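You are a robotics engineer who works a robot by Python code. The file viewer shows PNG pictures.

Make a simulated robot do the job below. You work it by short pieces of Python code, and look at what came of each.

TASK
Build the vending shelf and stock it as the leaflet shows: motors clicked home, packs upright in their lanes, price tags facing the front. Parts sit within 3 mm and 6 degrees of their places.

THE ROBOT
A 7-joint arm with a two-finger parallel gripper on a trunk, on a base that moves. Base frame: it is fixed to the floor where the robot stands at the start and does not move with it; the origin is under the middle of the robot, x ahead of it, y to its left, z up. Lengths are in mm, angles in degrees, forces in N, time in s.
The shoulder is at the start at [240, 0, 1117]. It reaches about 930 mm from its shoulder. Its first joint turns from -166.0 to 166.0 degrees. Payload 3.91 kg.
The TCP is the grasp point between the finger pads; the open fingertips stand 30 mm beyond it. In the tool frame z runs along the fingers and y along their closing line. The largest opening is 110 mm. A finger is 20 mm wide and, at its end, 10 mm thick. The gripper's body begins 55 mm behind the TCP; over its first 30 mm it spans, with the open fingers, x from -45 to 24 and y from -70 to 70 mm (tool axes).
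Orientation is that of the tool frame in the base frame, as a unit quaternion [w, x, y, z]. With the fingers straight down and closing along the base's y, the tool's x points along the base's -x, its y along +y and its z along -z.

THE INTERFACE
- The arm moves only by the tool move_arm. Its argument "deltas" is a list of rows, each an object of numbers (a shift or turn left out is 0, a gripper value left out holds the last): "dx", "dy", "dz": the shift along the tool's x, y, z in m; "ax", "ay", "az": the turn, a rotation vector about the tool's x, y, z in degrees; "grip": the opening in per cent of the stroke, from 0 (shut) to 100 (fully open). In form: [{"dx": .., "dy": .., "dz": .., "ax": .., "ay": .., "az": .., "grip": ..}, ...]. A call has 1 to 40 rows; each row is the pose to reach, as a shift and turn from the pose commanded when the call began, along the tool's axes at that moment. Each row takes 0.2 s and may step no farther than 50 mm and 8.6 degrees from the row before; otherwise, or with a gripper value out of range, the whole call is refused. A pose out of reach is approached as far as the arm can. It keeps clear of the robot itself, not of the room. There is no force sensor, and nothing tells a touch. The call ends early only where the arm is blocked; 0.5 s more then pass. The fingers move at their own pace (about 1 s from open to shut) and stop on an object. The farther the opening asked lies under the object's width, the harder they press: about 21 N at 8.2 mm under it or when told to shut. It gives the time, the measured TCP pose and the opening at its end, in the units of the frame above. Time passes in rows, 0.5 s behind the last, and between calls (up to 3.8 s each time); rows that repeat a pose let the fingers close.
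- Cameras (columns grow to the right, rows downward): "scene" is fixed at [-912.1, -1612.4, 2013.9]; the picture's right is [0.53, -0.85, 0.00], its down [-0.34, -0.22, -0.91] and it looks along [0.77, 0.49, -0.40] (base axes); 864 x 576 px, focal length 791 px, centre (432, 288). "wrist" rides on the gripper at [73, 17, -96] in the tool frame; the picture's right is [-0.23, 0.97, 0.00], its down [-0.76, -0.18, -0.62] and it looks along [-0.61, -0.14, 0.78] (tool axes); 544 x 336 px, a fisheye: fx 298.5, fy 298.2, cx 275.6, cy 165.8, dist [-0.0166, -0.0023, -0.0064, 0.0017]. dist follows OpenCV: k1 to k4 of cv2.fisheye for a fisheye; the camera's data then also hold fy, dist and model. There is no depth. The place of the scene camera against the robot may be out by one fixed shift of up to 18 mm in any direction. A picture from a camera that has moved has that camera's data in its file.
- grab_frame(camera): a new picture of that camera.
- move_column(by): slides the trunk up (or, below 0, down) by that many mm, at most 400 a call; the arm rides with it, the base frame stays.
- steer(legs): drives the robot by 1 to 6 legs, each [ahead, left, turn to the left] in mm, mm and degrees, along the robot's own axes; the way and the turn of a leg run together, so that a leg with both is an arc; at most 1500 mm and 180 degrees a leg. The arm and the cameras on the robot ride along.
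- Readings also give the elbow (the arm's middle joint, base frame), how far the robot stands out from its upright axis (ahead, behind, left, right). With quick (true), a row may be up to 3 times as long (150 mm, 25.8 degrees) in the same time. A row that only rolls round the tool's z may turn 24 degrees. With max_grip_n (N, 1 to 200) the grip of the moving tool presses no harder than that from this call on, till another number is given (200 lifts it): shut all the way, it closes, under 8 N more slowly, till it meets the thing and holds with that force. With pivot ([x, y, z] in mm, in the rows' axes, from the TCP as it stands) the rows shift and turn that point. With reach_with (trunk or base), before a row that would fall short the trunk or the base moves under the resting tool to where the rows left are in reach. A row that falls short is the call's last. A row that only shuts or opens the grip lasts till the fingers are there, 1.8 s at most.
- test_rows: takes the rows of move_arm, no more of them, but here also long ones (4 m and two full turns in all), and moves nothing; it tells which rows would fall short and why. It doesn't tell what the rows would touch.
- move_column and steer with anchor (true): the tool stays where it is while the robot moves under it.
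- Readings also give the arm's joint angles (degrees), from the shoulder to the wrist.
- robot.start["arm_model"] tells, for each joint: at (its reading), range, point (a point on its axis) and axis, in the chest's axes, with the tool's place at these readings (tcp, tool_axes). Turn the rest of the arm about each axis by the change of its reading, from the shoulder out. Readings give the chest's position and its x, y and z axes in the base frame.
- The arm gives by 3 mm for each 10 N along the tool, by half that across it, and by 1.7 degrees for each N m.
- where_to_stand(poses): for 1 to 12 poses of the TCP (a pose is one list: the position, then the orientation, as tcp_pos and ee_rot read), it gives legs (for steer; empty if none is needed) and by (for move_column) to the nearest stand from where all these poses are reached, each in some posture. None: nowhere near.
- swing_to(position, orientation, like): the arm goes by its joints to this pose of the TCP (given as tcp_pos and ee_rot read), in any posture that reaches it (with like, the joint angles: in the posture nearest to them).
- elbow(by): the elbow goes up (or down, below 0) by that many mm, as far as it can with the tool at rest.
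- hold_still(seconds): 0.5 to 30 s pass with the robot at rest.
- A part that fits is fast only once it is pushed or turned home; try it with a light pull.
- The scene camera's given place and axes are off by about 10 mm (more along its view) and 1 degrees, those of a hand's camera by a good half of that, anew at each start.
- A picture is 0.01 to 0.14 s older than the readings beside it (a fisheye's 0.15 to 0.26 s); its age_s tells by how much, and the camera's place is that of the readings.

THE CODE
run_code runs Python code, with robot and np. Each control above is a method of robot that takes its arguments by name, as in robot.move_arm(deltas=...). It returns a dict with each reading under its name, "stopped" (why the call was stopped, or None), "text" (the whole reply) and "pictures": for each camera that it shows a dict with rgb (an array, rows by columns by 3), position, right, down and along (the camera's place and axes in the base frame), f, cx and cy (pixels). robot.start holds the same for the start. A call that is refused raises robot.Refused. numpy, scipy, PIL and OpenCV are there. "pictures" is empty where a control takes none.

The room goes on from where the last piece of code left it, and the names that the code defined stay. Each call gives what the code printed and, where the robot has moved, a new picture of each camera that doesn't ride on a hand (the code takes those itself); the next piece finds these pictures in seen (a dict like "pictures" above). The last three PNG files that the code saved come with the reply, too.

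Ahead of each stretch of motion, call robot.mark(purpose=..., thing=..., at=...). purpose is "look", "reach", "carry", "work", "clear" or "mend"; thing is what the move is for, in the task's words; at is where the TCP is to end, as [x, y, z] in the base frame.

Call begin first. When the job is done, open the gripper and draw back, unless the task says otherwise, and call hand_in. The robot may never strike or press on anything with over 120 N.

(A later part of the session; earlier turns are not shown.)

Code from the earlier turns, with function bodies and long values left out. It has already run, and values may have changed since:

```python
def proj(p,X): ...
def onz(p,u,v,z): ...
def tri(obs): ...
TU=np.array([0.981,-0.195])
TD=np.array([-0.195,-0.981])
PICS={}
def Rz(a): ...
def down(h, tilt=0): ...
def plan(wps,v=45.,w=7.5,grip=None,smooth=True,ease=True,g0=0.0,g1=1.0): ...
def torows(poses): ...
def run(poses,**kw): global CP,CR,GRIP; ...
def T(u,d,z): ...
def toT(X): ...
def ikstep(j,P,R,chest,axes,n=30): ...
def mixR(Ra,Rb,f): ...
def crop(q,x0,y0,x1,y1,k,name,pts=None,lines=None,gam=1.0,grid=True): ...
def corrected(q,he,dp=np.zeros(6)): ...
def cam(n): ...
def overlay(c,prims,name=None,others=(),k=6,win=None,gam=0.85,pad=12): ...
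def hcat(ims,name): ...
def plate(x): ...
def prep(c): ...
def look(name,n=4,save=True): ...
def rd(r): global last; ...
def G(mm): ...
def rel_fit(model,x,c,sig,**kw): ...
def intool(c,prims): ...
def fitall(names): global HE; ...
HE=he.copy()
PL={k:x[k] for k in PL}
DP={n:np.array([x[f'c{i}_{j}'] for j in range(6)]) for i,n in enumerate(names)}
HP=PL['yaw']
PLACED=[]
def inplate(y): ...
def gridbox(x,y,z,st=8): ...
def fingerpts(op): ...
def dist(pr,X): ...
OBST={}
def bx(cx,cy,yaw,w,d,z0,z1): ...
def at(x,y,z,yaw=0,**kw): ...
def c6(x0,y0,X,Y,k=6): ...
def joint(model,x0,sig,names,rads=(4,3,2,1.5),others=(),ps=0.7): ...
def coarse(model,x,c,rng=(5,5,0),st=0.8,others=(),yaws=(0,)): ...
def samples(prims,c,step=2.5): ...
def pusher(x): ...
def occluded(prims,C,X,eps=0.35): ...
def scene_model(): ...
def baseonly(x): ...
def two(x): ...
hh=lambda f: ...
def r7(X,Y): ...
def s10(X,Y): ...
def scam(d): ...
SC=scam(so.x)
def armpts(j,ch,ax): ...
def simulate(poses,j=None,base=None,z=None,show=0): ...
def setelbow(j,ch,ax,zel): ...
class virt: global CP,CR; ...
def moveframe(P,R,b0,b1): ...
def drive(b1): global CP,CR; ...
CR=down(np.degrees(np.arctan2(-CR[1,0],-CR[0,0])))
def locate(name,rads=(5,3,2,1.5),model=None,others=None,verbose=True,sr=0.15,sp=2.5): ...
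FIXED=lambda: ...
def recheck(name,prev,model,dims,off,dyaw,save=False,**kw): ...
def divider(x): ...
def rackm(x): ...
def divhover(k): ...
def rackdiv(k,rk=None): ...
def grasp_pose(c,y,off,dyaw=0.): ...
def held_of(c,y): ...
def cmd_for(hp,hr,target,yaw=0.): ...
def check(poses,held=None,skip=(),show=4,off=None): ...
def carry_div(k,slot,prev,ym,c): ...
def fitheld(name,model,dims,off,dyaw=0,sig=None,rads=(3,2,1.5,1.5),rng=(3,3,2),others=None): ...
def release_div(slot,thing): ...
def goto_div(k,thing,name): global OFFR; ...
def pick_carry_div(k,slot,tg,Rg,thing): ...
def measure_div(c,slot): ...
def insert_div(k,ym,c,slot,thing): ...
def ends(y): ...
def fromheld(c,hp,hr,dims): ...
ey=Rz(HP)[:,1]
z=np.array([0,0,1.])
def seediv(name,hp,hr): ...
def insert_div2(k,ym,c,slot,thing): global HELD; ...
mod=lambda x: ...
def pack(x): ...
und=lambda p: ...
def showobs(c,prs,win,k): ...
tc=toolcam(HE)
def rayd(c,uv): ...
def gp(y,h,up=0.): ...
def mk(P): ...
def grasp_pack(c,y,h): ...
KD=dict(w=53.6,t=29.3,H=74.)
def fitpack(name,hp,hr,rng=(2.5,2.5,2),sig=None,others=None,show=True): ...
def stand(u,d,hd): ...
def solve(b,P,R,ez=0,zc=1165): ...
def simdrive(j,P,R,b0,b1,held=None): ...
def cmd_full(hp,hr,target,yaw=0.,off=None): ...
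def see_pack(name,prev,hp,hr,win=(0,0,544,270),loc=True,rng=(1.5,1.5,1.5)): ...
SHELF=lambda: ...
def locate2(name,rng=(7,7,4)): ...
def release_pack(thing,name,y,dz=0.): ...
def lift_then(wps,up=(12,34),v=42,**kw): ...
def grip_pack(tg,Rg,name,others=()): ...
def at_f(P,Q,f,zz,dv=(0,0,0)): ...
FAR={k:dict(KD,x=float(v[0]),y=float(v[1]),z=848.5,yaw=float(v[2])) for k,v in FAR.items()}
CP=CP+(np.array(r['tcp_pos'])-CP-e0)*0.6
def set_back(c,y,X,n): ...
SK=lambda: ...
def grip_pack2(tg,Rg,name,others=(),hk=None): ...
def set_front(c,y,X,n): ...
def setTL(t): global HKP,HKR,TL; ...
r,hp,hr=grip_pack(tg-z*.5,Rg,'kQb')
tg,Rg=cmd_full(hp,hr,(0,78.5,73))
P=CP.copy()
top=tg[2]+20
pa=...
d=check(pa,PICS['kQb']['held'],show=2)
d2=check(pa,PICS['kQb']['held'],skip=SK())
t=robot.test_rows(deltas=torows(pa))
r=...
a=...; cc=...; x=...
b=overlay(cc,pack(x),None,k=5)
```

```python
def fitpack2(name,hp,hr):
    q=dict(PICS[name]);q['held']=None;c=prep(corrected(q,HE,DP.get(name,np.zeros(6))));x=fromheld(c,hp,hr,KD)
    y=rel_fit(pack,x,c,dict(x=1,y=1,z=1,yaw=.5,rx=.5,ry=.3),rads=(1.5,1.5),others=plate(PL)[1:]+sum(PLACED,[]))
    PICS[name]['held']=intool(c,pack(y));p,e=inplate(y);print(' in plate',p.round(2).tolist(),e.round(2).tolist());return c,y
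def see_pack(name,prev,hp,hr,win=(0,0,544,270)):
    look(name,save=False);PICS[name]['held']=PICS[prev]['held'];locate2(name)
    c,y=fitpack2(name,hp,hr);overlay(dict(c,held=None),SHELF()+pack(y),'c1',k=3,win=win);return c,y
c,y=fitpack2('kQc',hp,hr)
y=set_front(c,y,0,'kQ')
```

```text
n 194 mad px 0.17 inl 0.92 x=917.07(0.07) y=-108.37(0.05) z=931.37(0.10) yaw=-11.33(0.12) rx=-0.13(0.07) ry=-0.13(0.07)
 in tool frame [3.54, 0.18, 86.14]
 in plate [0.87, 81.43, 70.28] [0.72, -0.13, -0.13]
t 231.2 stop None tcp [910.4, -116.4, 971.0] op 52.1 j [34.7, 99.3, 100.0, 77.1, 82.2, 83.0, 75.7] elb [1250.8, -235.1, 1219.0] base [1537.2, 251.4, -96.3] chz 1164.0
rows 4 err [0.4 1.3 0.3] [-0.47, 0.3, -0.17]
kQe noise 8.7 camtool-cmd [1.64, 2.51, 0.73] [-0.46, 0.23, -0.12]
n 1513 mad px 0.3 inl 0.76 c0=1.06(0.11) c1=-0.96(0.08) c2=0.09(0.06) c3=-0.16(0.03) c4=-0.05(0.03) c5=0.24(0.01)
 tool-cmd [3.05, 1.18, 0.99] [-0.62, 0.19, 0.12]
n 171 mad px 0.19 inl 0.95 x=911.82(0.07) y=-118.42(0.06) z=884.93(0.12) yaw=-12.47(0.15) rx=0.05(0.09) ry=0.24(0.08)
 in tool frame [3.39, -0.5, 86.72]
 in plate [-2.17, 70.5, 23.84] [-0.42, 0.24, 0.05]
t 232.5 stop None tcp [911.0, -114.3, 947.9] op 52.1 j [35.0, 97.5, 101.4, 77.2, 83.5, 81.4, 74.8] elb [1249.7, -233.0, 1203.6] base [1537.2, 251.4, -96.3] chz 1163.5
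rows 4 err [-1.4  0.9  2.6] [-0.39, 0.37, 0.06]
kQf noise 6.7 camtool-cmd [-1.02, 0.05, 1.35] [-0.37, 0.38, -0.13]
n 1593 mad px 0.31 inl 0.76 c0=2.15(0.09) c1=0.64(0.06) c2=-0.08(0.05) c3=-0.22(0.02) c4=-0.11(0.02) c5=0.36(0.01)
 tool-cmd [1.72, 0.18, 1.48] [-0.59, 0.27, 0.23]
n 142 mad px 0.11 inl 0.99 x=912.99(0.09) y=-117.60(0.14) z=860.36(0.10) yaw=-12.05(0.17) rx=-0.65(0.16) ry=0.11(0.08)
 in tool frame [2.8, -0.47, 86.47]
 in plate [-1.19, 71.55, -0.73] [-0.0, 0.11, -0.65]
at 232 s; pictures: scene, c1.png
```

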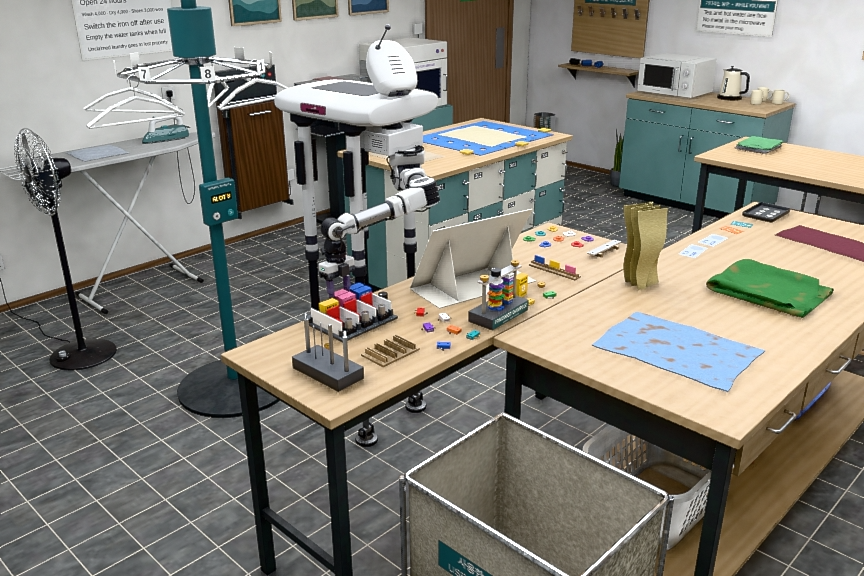

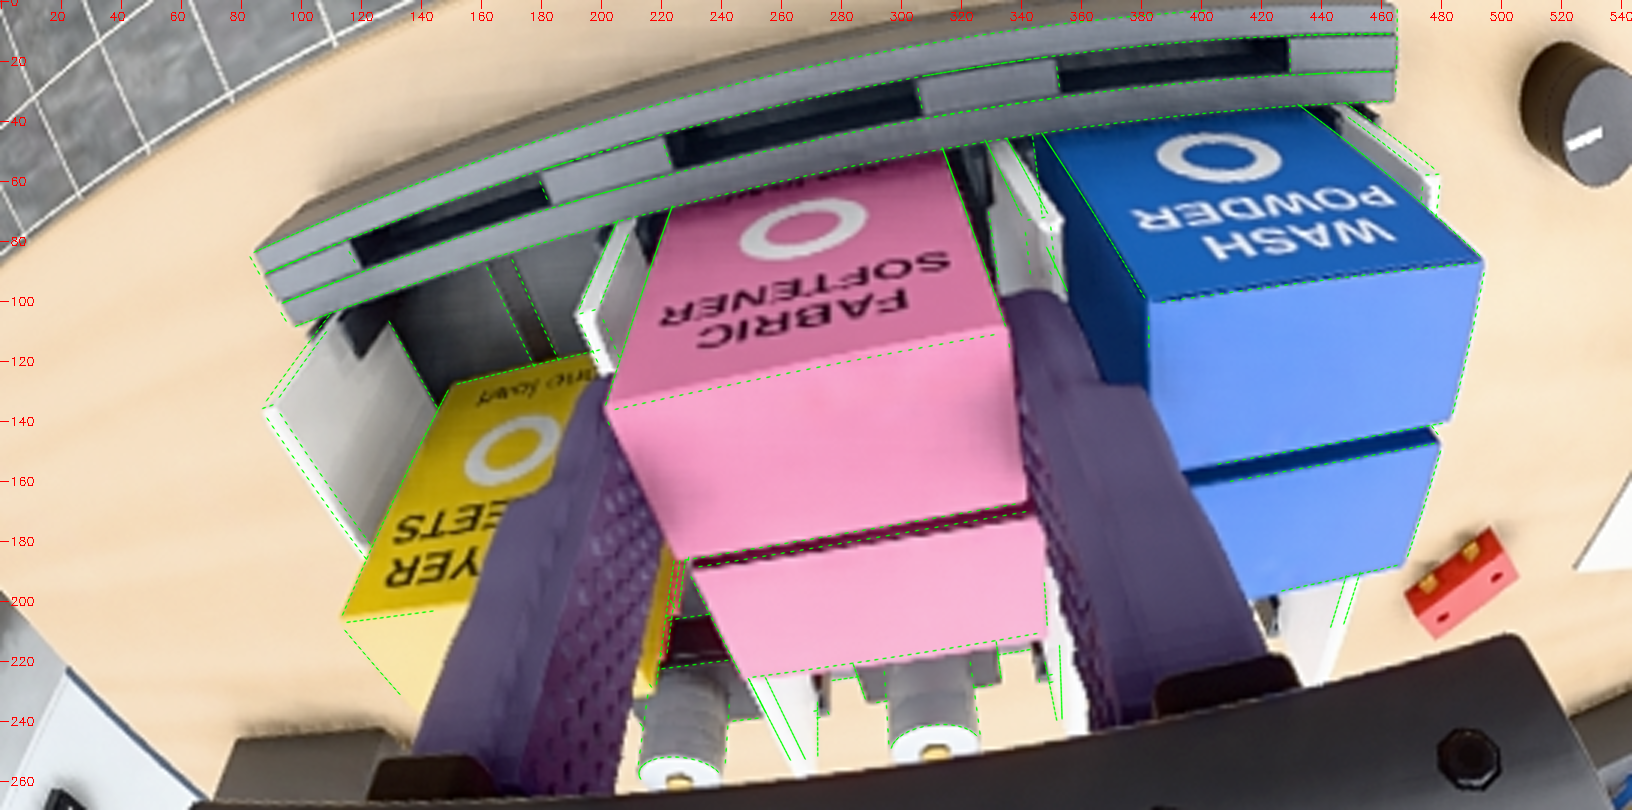

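```python
ex=Rz(HP)[:,0];P=CP+ex*1.2+ey*1.7;R=CR.copy()
r=run([(P+z*2.8,R,None),(P+z*0.3,R,None)]);c,y=see_pack('kQh','kQf',hp,hr)
print([a.round(1) for a in inplate(fromheld(c,hp,hr,KD))])
```

```text
t 233.1 stop None tcp [913.5, -113.5, 947.4] op 52.1 j [34.7, 97.6, 101.3, 77.9, 83.5, 81.4, 74.3] elb [1249.3, -234.6, 1203.3] base [1537.2, 251.4, -96.3] chz 1163.3
rows 2 err [-0.4  0.2  1.8] [-0.32, 0.28, 0.06]
kQh noise 4.3 camtool-cmd [0.66, 0.68, 1.44] [-0.31, 0.33, -0.02]
n 1578 mad px 0.32 inl 0.76 c0=1.10(0.08) c1=0.45(0.06) c2=-0.59(0.05) c3=-0.38(0.03) c4=-0.20(0.02) c5=0.29(0.01)
 tool-cmd [2.39, 0.44, 1.2] [-0.69, 0.14, 0.27]
n 139 mad px 0.13 inl 0.96 x=915.24(0.10) y=-116.30(0.15) z=860.27(0.10) yaw=-11.98(0.18) rx=-0.86(0.17) ry=-0.02(0.08)
 in tool frame [2.54, -0.58, 86.59]
 in plate [0.73, 73.29, -0.82] [0.07, -0.02, -0.86]
[array([ 1.2, 74. , -0.6]), array([ 0.4, -0.1, -0.6])]
at 233 s; pictures: scene, c1.png
```

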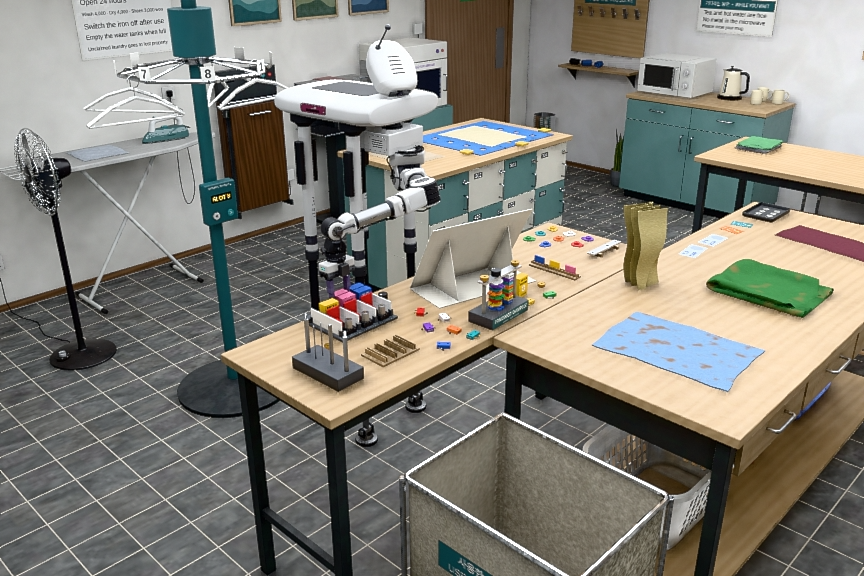

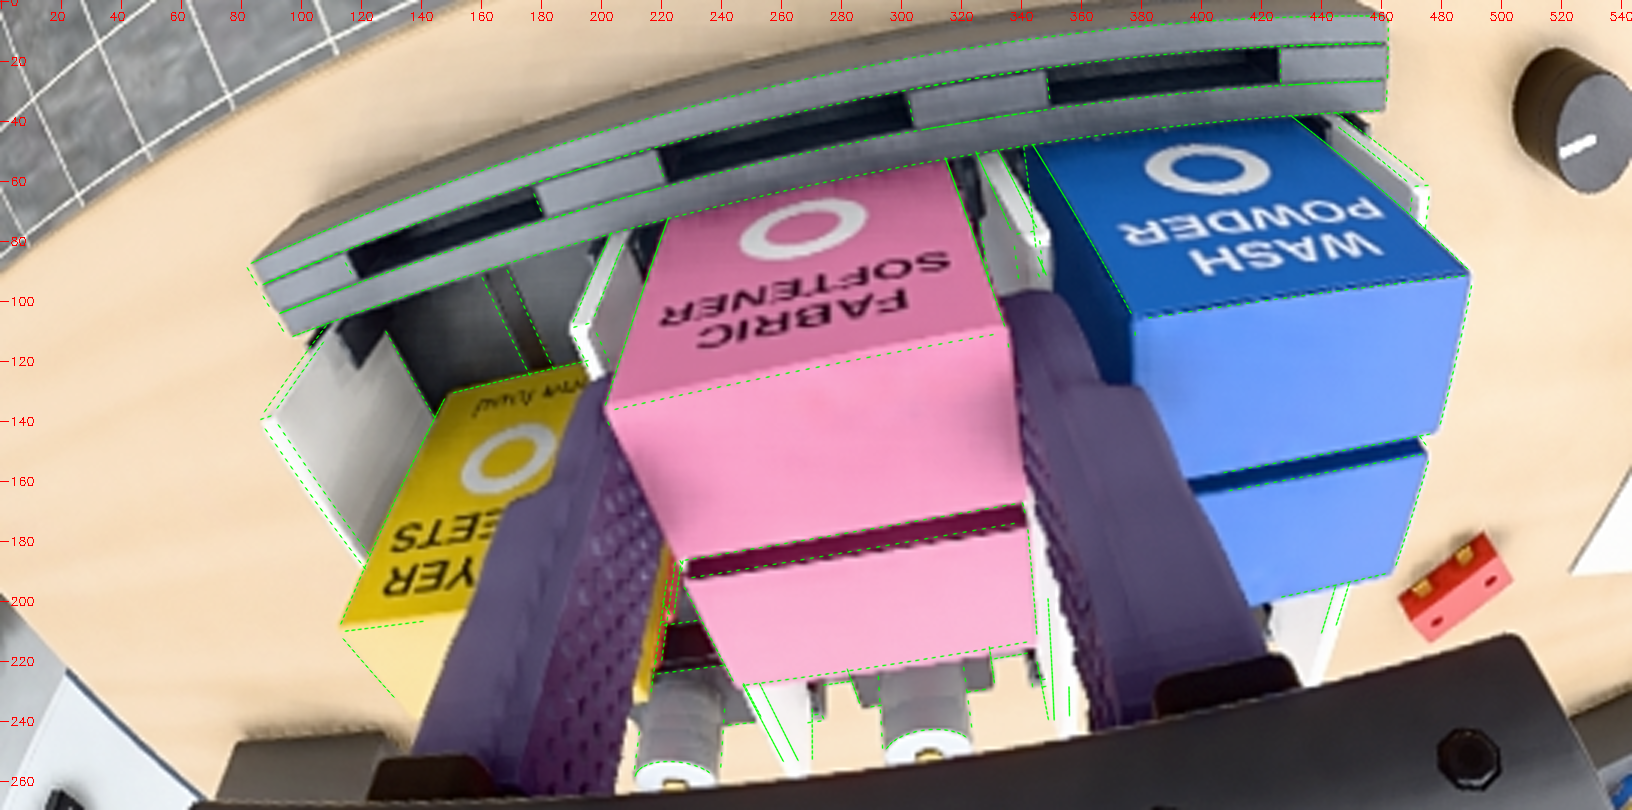

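```python
p,e=release_pack('pink pack (front row)','kQg',y,0.3)
for q in OBST['example']+OBST['leaflet'][:3]: print(q[0],toT(q[1]).round(),np.round(q[2]),np.degrees(np.arctan2(q[3][1,0],q[3][0,0])).round(1))
j=np.array(last['joint angles']);ch,ax=np.array(last['chest position']),np.array(last['chest axes']).T
X,rad=armpts(j,ch,ax);RAD=np.r_[[45]*8,58,58,44,42,36,28,28,36,38,45];L=[];a=np.linspace(0,6.3,30)
for k in range(8,18): L.append(proj(SC,X[k]+RAD[k]*(np.outer(np.cos(a),SC['right'])+np.outer(np.sin(a),SC['down']))))
TE=np.array([(1158,-320,1115),(1536,-503,1115.)]);L.append(proj(SC,TE))
crop(robot.grab_frame(camera='scene')['pictures']['scene'],305,160,545,300,6,'c1',lines=L)
a=crop(cam('f0'),60,0,260,220,4,None,lines=[proj(cam('f0'),np.linspace(*TE,30))]);b=crop(cam('l1'),80,150,460,280,2,None,lines=[proj(cam('l1'),np.linspace(*TE,30))]);hcat([a,b],'c2')
```

```text
t 233.9 stop None tcp [912.8, -113.0, 946.7] op 58.6 j [34.7, 97.5, 101.4, 77.9, 83.5, 81.3, 74.3] elb [1248.4, -233.4, 1203.6] base [1537.2, 251.4, -96.3] chz 1163.3
rows 1 err [-1.1  0.7  0.8] [-0.15, 0.27, 0.15]
kQg noise 1.2 camtool-cmd [0.65, 0.81, -0.22] [-0.21, 0.24, 0.02]
n 1542 mad px 0.34 inl 0.77 c0=0.64(0.08) c1=0.20(0.06) c2=-0.88(0.05) c3=-0.37(0.03) c4=-0.23(0.02) c5=0.25(0.01)
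 tool-cmd [1.92, 0.35, -0.78] [-0.59, 0.01, 0.26]
n 216 mad px 0.23 inl 0.9 x=914.71(0.10) y=-116.62(0.11) z=860.77(0.08) yaw=-12.18(0.12) rx=-1.94(0.10) ry=0.34(0.08)
pink pack (front row) [ 0.3 72.9 -0.3] [-0.1  0.3 -1.9]
b [789. 434. 868.] [100.  50.  20.] -9.0
b [779. 438. 956.] [100.  15.  68.] -10.5
b [749. 439. 964.] [35. 35. 76.] -10.5
b [923. 190. 982.] [212. 153.   4.] -25.6
b [796. 183. 861.] [ 3. 92. 13.] -25.6
b [795. 184. 886.] [ 3. 80. 13.] -25.6
at 234 s; pictures: scene, c1.png, c2.png
```

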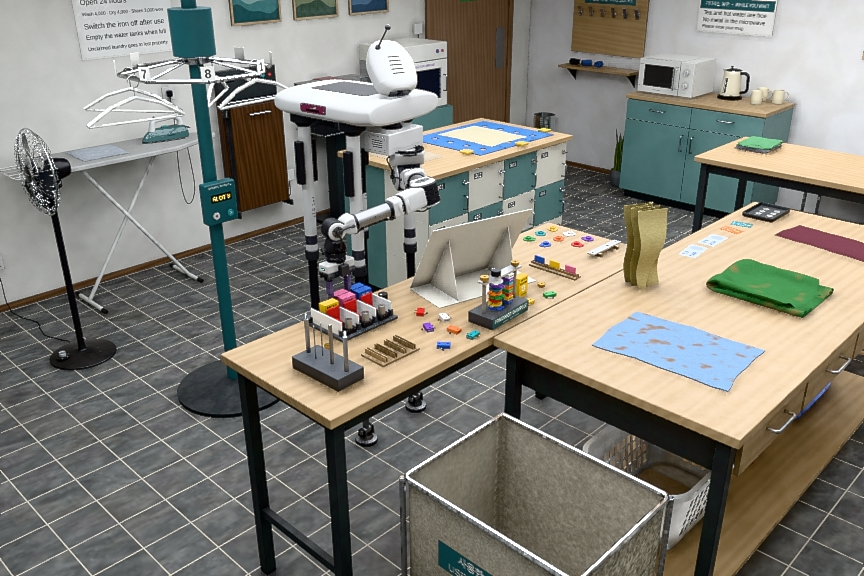

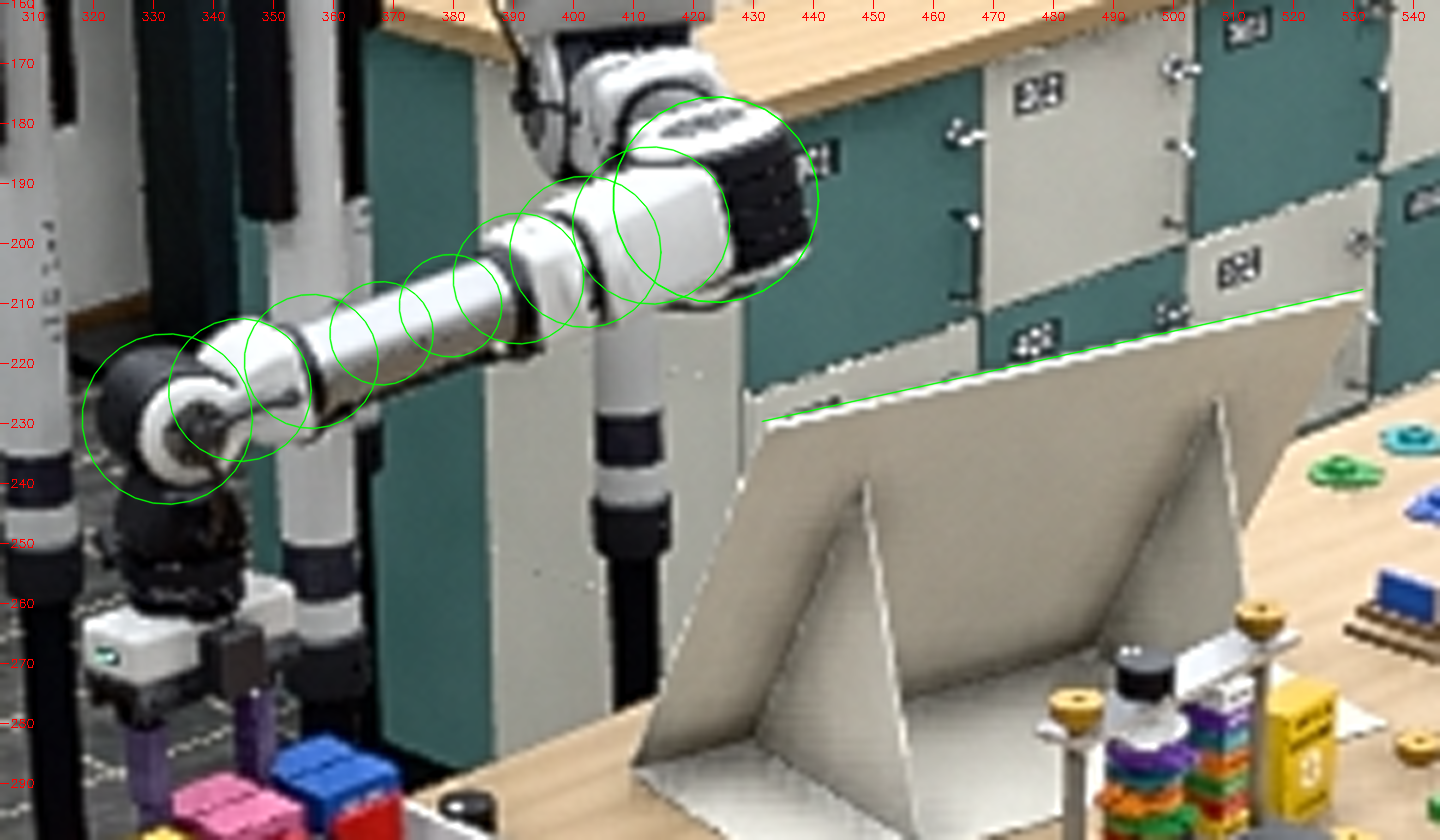

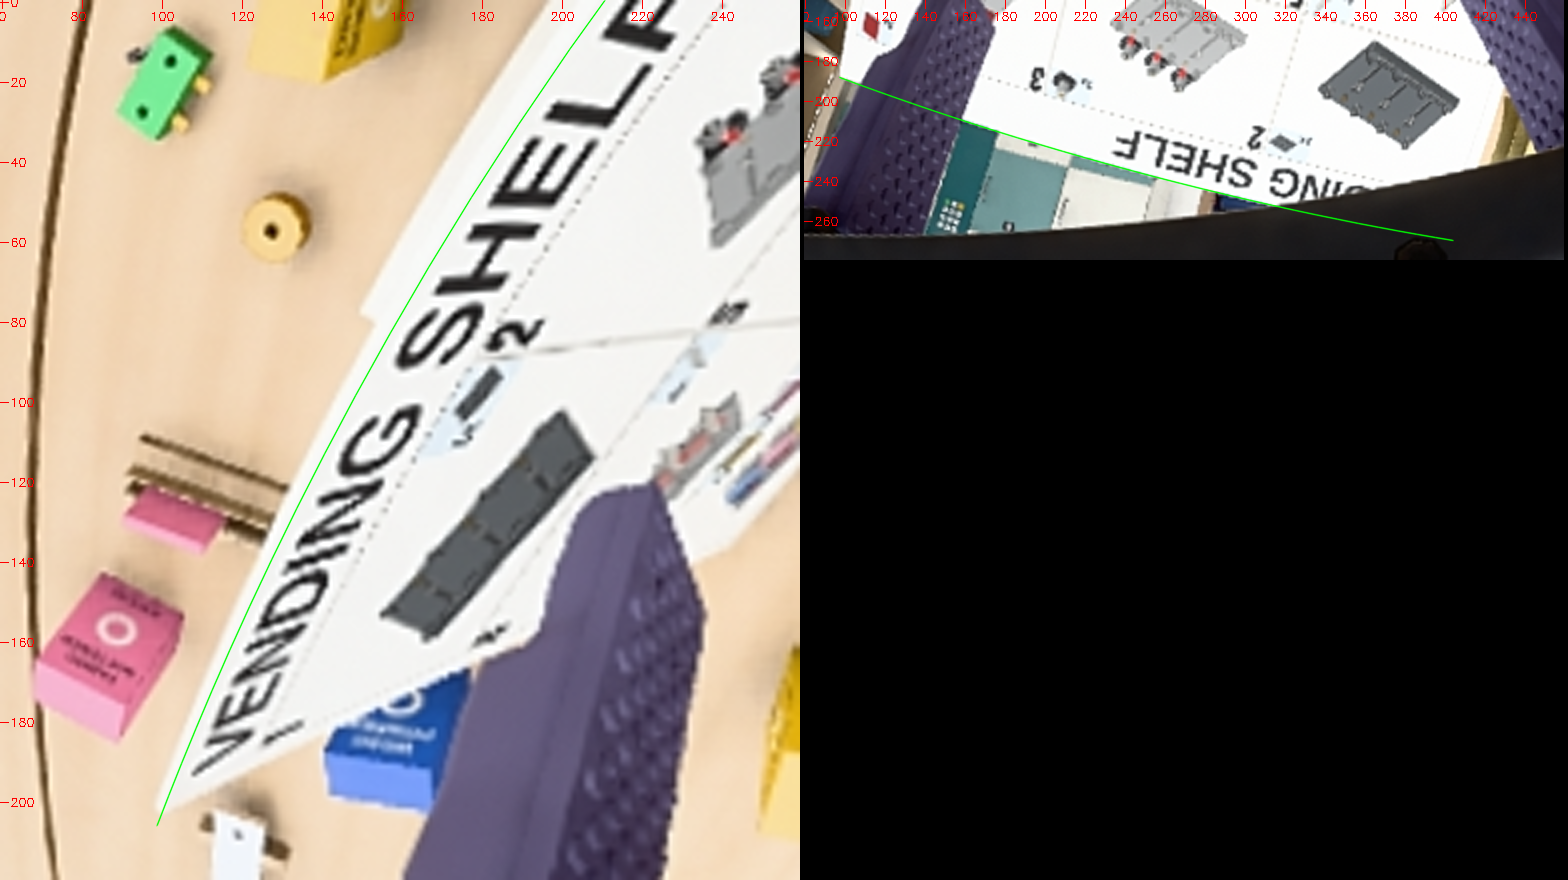

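```python
sc=prep(dict(SC,rgb=seen['scene']['rgb']))
c0=prep(cam('f0'));xb=coarse(pack,FAR['yelB'],c0,(14,14,0),1.0,yaws=range(-15,16,3));print({k:round(xb[k],1) for k in('x','y','yaw')})
a=showobs(sc,pack(xb),(505,262,545,305),12);b=showobs(c0,pack(xb),(105,0,175,45),9);hcat([a,b],'c1')
RAD=np.r_[[50]*8,60,60,48,46,45,45,45,45,45,48]
def armclear(j):
    X,_=armpts(np.array(j,float),np.array(last['chest position']),np.array(last['chest axes']).T);best=(999,)
    Y=np.vstack([np.linspace(X[0],X[8],20),np.linspace(X[9],X[17],25)]);rr=np.r_[np.interp(np.linspace(0,8,20),range(9),RAD[:9]),np.interp(np.linspace(0,8,25),range(9),RAD[9:])]
    for n in('leaflet','example'):
        for q in OBST[n]: best=min(best,(round(float(min(dist(q,Y[k:k+1])-rr[k] for k in range(len(Y))))),n))
    return best,round(X[8][2])
b=np.array(last['robot x, y, heading'])
for t in(10,15,20):
    setTL(t)
    for up,ez in((0,40),(0,90),(0,130),(0,160),(34,40),(70,50)):
        P,R=gp(xb,xb['yaw']+90,up);s=solve(b,P,R,ez);print(t,up,s[0],s[1],armclear(s[0]))
```

```text
{'x': np.float64(1372.0), 'y': np.float64(-541.0), 'yaw': -11.0}
10 0 [-29.  98. 105.  76.  72.  85. -39.] 0.0 ((0, 'leaflet'), 1204)
10 0 [-25. 107. 119.  76.  58.  76. -35.] 0.0 ((17, 'leaflet'), 1252)
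10 0 [-19. 115. 133.  76.  44.  69. -29.] 0.0 ((35, 'leaflet'), 1294)
10 0 [-12. 120. 147.  76.  31.  63. -22.] 0.5 ((41, 'leaflet'), 1318)
10 34 [-30.  97.  99.  76.  74.  91. -40.] 0.0 ((16, 'leaflet'), 1202)
10 70 [-30.  98.  95.  76.  74.  95. -40.] 0.0 ((40, 'leaflet'), 1210)
15 0 [-26.  98. 107.  70.  67.  89. -36.] 0.0 ((1, 'leaflet'), 1203)
15 0 [-21. 108. 124.  70.  52.  80. -30.] 0.0 ((25, 'leaflet'), 1256)
15 0 [-13. 116. 142.  70.  34.  72. -22.] 0.0 ((44, 'leaflet'), 1296)
15 0 [-11. 118. 147.  71.  29.  70. -20.] 2.4 ((46, 'leaflet'), 1306)
15 34 [-27.  97. 101.  70.  70.  94. -37.] 0.0 ((14, 'leaflet'), 1201)
15 70 [-27.  99.  97.  70.  70.  99. -38.] 0.0 ((44, 'leaflet'), 1215)
20 0 [-22.  98. 111.  64.  62.  92. -32.] 0.0 ((-3, 'leaflet'), 1201)
20 0 [-16. 108. 131.  64.  43.  83. -25.] 0.0 ((24, 'leaflet'), 1253)
20 0 [ -9. 114. 147.  64.  28.  78. -18.] 1.4 ((40, 'leaflet'), 1283)
20 0 [-10. 115. 147.  66.  28.  77. -18.] 4.8 ((41, 'leaflet'), 1289)
20 34 [-24.  98. 104.  64.  66.  98. -34.] 0.0 ((18, 'leaflet'), 1205)
20 70 [-24.  99. 100.  64.  67. 102. -35.] 0.0 ((39, 'leaflet'), 1214)
at 234 s; pictures: c1.png
```

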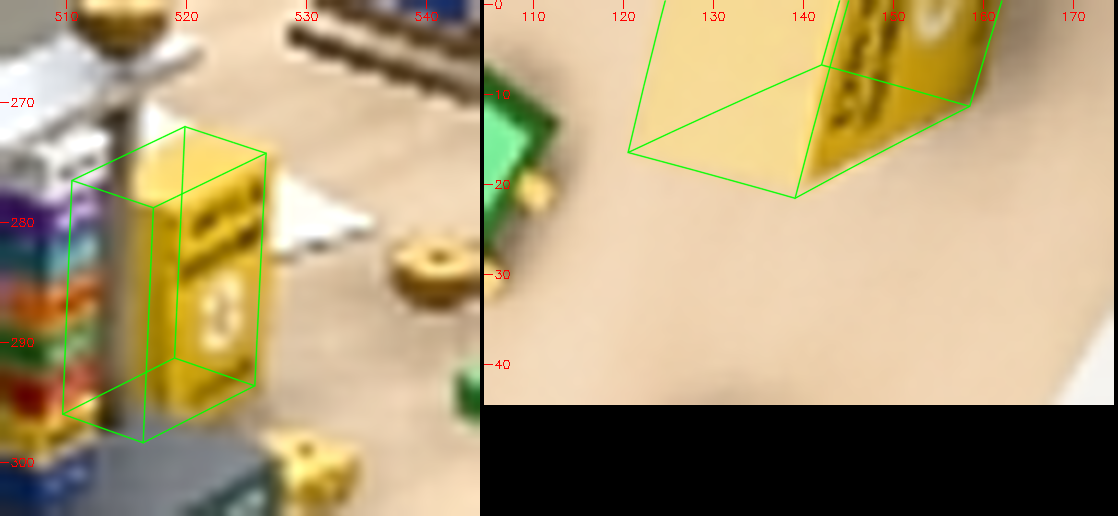

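```python
for uv in [(192,800),(1510,635),(130,975),(1632,860),(1632,770)]:
    d=rayd(tc,(np.array(uv)+.5)/3-.5)
    print(uv,(tc['position']+d*(-55-tc['position'][2])/d[2]).round(1),(tc['position']+d*(24-tc['position'][0])/d[0]).round(1))
ck=cam('kPc')
for nm,a,b in[('nut top',(1503/3,537/3),(484.2,276.3))]:
    X=tri([(ck,*a),(SC,*b)]) if True else None
    print(nm,X)
```

```text
(192, 800) [ 23.8 -52.2 -55. ] [ 24.  -51.9 -55.2]
(1510, 635) [ 23.3  53.2 -55. ] [ 24.   52.6 -55.5]
(130, 975) [ -43.9 -152.8  -55. ] [ 24.  -51.2 -73.4]
(1632, 860) [-49.3 112.5 -55. ] [ 24.   53.2 -74. ]
(1632, 770) [-11.   87.2 -55. ] [ 24.   56.4 -68.4]
nut top (array([1103.4, -548.2, 1018.8]), [0.761595064215009, 0.761595064215184])
at 234 s; pictures: none, as the robot has not moved
```

```python
X1=tri([(ck,1503/3,537/3),(SC,484.2,276.3)])[0];Xb=tri([(ck,1408/3,575/3),(SC,484.3,284.5)])
print('left nut',toT(X1),'bridge corner',toT(Xb[0]),Xb[1])
X2=onz(SC,514.6,261.2,X1[2]);print('right nut',toT(X2));print('bridge right corner',toT(onz(SC,521.3,265.7,X1[2]-14)))
FAR['yelB'].update(x=1375.,y=-543.,yaw=-9.);OBST['yelB']=pack(FAR['yelB']);print(toT([1375,-543,0]))
setTL(8);hov,Rh=gp(FAR['yelB'],81,75);hov-=np.array([0,1.5,-1.5]);P=CP.copy();OFF=np.array([2.0,0.4,0.])
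def mk():
    return lift_then([(P+z*75+np.r_[TU,0]*12,down(-100,3)),(T(560,105,1130),down(-60,0)),(T(740,235,1182),down(-10,0)),(T(900,365,1160),down(50,2)),(hov+z*60+np.r_[TD,0]*8,down(79,7)),(hov,Rh)],v=46,w=8.4,grip=G(68),g0=0.1,g1=0.4)
pa=mk();print(len(pa));d=check(pa,show=3);d2=check(pa[3:],skip=SK());
j=np.array(last['joint angles']);ch,ax=np.array(last['chest position']),np.array(last['chest axes']).T
for i,(Pp,R,_) in enumerate(pa):
    j,e=ikstep(j,Pp,R,ch,ax)
    if i%3==0 or i==len(pa)-1: s=solve(b,Pp,R,40);print(i,toT(Pp).round(),j.round(),armclear(j),'level:',armclear(s[0]))
t=robot.test_rows(deltas=torows(pa));print(t['text'][:300])
```

```text
left nut [ 692.2  442.9 1018.8] bridge corner [ 676.8  458.4 1002. ] [1.3760619023638037, 1.3760619023639107]
right nut [ 858.2  435.5 1018.8]
bridge right corner [ 869.6  455.1 1004.8]
[957.6 384.8   0. ]
27
clear [(('pink pack (front row)', 'fing'), (1.9, 0)), (('blue pack (front row)', 'fing'), (3.8, 0)), (('pink pack (back row)', 'fing'), (8.7, 0))]
clear [(('leaflet', 'fing'), (31.9, 13)), (('example', 'body'), (36.9, 23)), (('example', 'fing'), (37.1, 23)), (('yelB', 'fing'), (55.4, 23))]
Traceback (most recent call last):
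  File "code157", line 12, in <module>
    if i%3==0 or i==len(pa)-1: s=solve(b,Pp,R,40);print(i,toT(Pp).round(),j.round(),armclear(j),'level:',armclear(s[0]))
                                 ~~~~~^^^^^^^^^^^
  File "code125", line 4, in solve
    ch,ax=chest_of(b,zc);sh=ch+100*ax[:,0];dv=P-sh;a=np.degrees(np.arctan2(dv[1],dv[0]));hh=np.degrees(np.arctan2(-R[1,0],-R[0,0]))
          ~~~~~~~~^^^^^^
  File "code9", line 15, in chest_of
    def chest_of(b,z=1117.5): return np.r_[np.array(b[:2])+140*Rz(b[2])[:2,0],z],Rz(b[2])
                                                                  ~^^^
IndexError: tuple index out of range
at 234 s; pictures: none, as the robot has not moved
```

```python
bN=np.array(last['robot x, y, heading'])
j=np.array(last['joint angles'])
for i,(Pp,R,_) in enumerate(pa):
    j,e=ikstep(j,Pp,R,ch,ax)
    if i%3==0 or i==len(pa)-1: s=solve(bN,Pp,R,40);print(i,toT(Pp).round(),j.round(),armclear(j),'level:',armclear(s[0]))
t=robot.test_rows(deltas=torows(pa));print(t['text'][:300])
```

```text
0 [422.  54. 958.] [ 34.  98. 101.  78.  82.  82.  75.] ((86, 'leaflet'), 1209) level: ((82, 'leaflet'), 1201)
3 [ 443.   55. 1038.] [ 31. 105.  95.  82.  77.  88.  68.] ((116, 'leaflet'), 1252) level: ((77, 'leaflet'), 1204)
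6 [ 523.   86. 1110.] [ 16. 111.  88.  91.  69.  92.  46.] ((150, 'leaflet'), 1295) level: ((67, 'leaflet'), 1205)
9 [ 611.  136. 1151.] [  1. 115.  83.  97.  64.  93.  29.] ((180, 'leaflet'), 1319) level: ((66, 'leaflet'), 1203)
12 [ 703.  206. 1178.] [-14. 117.  80.  97.  62.  96.  18.] ((207, 'leaflet'), 1331) level: ((93, 'leaflet'), 1217)
15 [ 781.  268. 1181.] [-23. 117.  82.  93.  62.  96.   7.] ((207, 'leaflet'), 1334) level: ((119, 'leaflet'), 1223)
18 [ 849.  326. 1173.] [-27. 118.  87.  86.  62.  96.  -5.] ((198, 'leaflet'), 1332) level: ((128, 'leaflet'), 1221)
21 [ 908.  370. 1156.] [-29. 117.  93.  78.  62.  95. -18.] ((184, 'leaflet'), 1326) level: ((118, 'leaflet'), 1214)
24 [ 957.  397. 1074.] [-29. 113. 103.  73.  61.  90. -34.] ((122, 'leaflet'), 1295) level: ((74, 'leaflet'), 1201)
26 [ 958.  389. 1009.] [-29. 109. 108.  77.  62.  85. -39.] ((71, 'leaflet'), 1271) level: ((40, 'leaflet'), 1200)
would fall short: row 26, 27 (row 26: joint 7 at its end (1 is at the shoulder); short by 17.0 mm and 142.0 degrees; another posture of the arm reaches the last pose; with reach_with the robot looks for a place from which the rows are in reach)
at 234 s; pictures: scene
```

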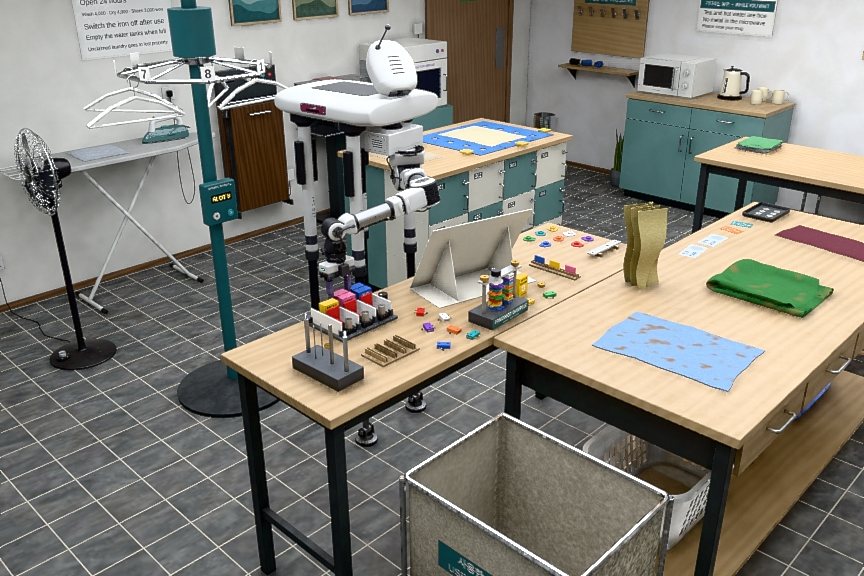

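```python
_torows=torows
def torows(poses):
    rows=_torows(poses);prev=np.zeros(3)
    for r_ in rows:
        v=np.array([r_.get(k,0.) for k in('ax','ay','az')]);n=np.linalg.norm(v)
        if n>1e-6:
            v2=v*(n-360)/n
            if np.linalg.norm(v2-prev)<np.linalg.norm(v-prev): v=v2
        r_.update(ax=float(v[0]),ay=float(v[1]),az=float(v[2]));prev=v
    return rows
print(torows(pa)[-3:])
t=robot.test_rows(deltas=torows(pa));print(t['text'][:300])
if 'every row' in t['text']:
    robot.mark(purpose='reach',thing='yellow pack (front row)',at=(hov-z*75).round().tolist());r=run(pa);c=look('kZa');print(armclear(r['joint angles']))
```

```text
[{'dx': -0.34094676114301914, 'dy': 0.5414983010743241, 'dz': -0.10962561150054245, 'ax': -15.420835603781017, 'ay': 0.21595402382147202, 'az': -179.1481980504129, 'grip': 61.81818181818181}, {'dx': -0.3348105618807727, 'dy': 0.5424868321168617, 'dz': -0.06644318400733736, 'ax': -17.0728000263725, 'ay': 0.30462112575059086, 'az': -181.6951606588846, 'grip': 61.81818181818181}, {'dx': -0.329492672304206, 'dy': 0.5417840654712068, 'dz': -0.044459190060988196, 'ax': -17.66975996063622, 'ay': 0.35732288652892574, 'az': -182.31055803202824, 'grip': 61.81818181818181}]
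every row is in reach
t 239.8 stop None tcp [1374.6, -547.2, 1009.1] op 67.6 j [-31.2, 103.6, 99.9, 77.4, 69.0, 89.4, -41.3] elb [1625.0, -320.6, 1242.8] base [1537.2, 251.4, -96.3] chz 1163.4
rows 27 err [0.  0.  0.3] [-0.01, 0.29, 0.16]
kZa noise 7.8 camtool-cmd [-0.09, -1.95, -0.68] [-0.05, 0.28, 0.15]
((60, 'leaflet'), 1242)
at 240 s; pictures: scene, w.png
```

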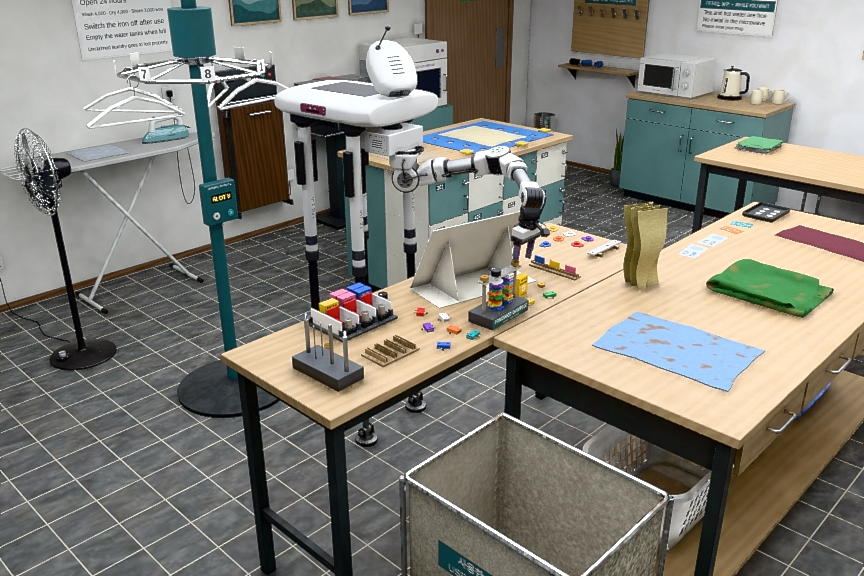

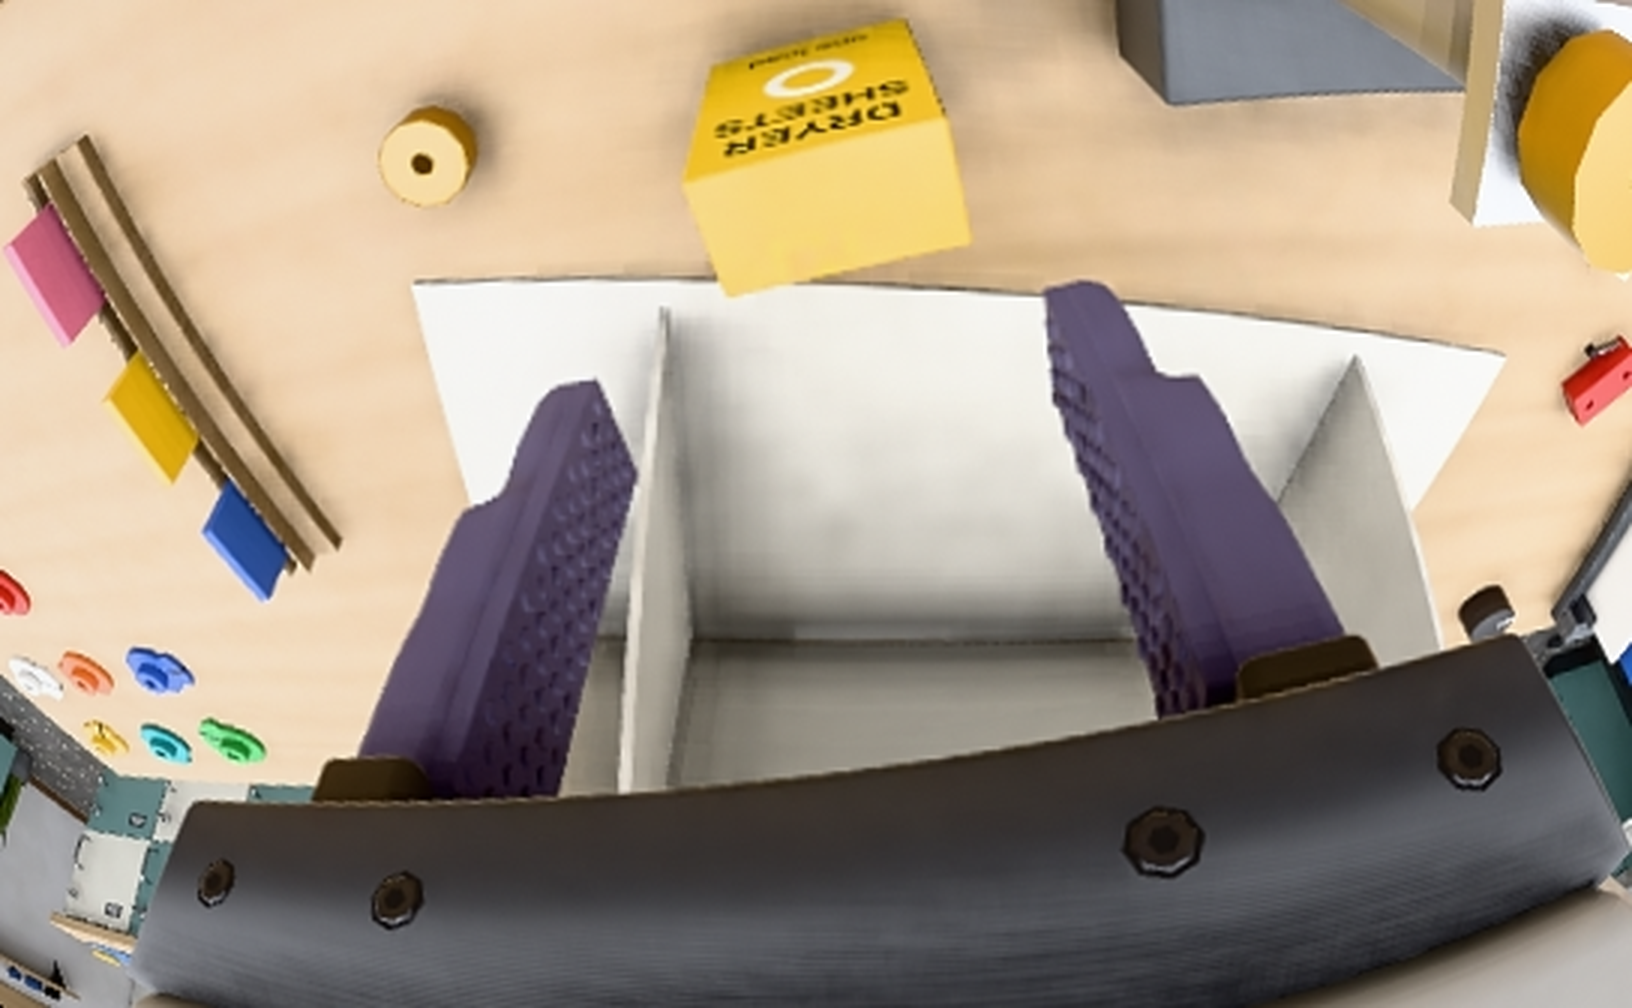

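```python
x=coarse(pack,FAR['yelB'],c,(10,10,3),1.0,yaws=range(-8,9,2));y=rel_fit(pack,x,c,dict(x=2,y=2,z=2,yaw=2),rads=(3,2,1.5))
OBST['yelB']=pack(dict(y,z=848.5));FAR['yelB']=dict(y)
tg,Rg=grasp_pack(c,y,y['yaw']+90);print(tg-CP,toT(tg));overlay(c,pack(y),'c1',k=4)
check(plan([(tg,Rg)],v=20),skip=['yelB'])
r=robot.elbow(by=95);rd(r);print(armclear(r['joint angles']),np.array(r['tcp_pos'])-CP)
```

```text
n 185 mad px 0.19 inl 0.9 x=1372.84(0.06) y=-543.12(0.10) z=847.46(0.22) yaw=-7.04(0.17)
 in tool frame [16.4, 1.8, 159.94]
[ -2.    3.3 -76.9] [955.4 386.2 931.9]
clear [(('example', 'body'), (8.2, 4)), (('example', 'fing'), (29.4, 4)), (('leaflet', 'fing'), (47.6, 4)), (('leaflet', 'body'), (53.5, 4))]
t 241.2 stop None tcp [1374.5, -547.0, 1009.5] op 67.6 j [-21.8, 122.5, 129.9, 77.5, 40.7, 72.4, -29.3] elb [1569.2, -296.9, 1335.3] base [1537.2, 251.4, -96.3] chz 1163.3
((92, 'leaflet'), 1338) [-0.1  0.2  0.7]
at 241 s; pictures: scene, c1.png
```

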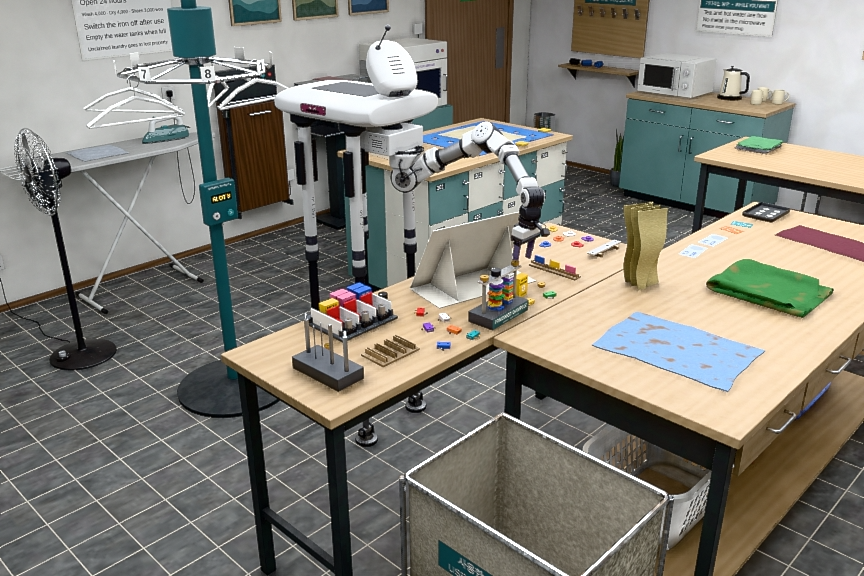

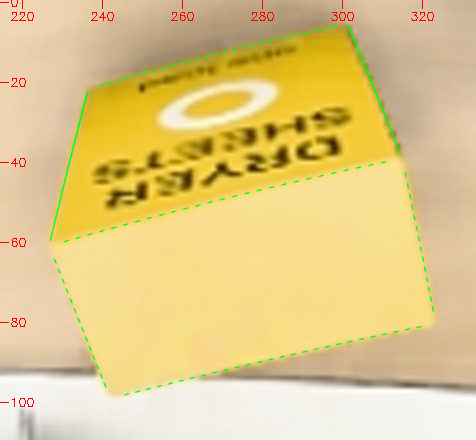

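```python
r=run([(tg+z*56,mixR(CR,Rg,.6),None),(tg+z*30,Rg,None)]);print(armclear(r['joint angles']));c=look('kZa2')
y=rel_fit(pack,coarse(pack,y,c,(4,4,3),0.7),c,dict(x=2,y=2,z=2,yaw=2),rads=(3,2,1.5));tg,Rg=grasp_pack(c,y,y['yaw']+90);print(tg-CP)
j,e=ikstep(np.array(r['joint angles']),tg,Rg,ch,ax);print(j,armclear(j))
```

```text
t 242.0 stop None tcp [1373.3, -543.8, 961.0] op 67.6 j [-24.4, 115.2, 124.4, 78.5, 49.9, 71.5, -35.6] elb [1587.5, -314.3, 1297.5] base [1537.2, 251.4, -96.3] chz 1161.3
rows 2 err [ 0.7  0.1 -0.9] [-0.15, 0.54, 0.06]
((50, 'leaflet'), 1297)
kZa2 noise 7.5 camtool-cmd [-0.63, -1.9, 0.71] [0.0, 0.6, 0.07]
n 230 mad px 0.13 inl 0.91 x=1370.78(0.03) y=-542.34(0.06) z=849.35(0.09) yaw=-7.37(0.13)
 in tool frame [12.5, 0.96, 112.68]
[ -1.5   0.7 -29.5]
[-22.6 113.  127.1  78.   51.1  69.3 -35.9] ((28, 'leaflet'), 1282)
at 242 s; pictures: scene, w.png
```

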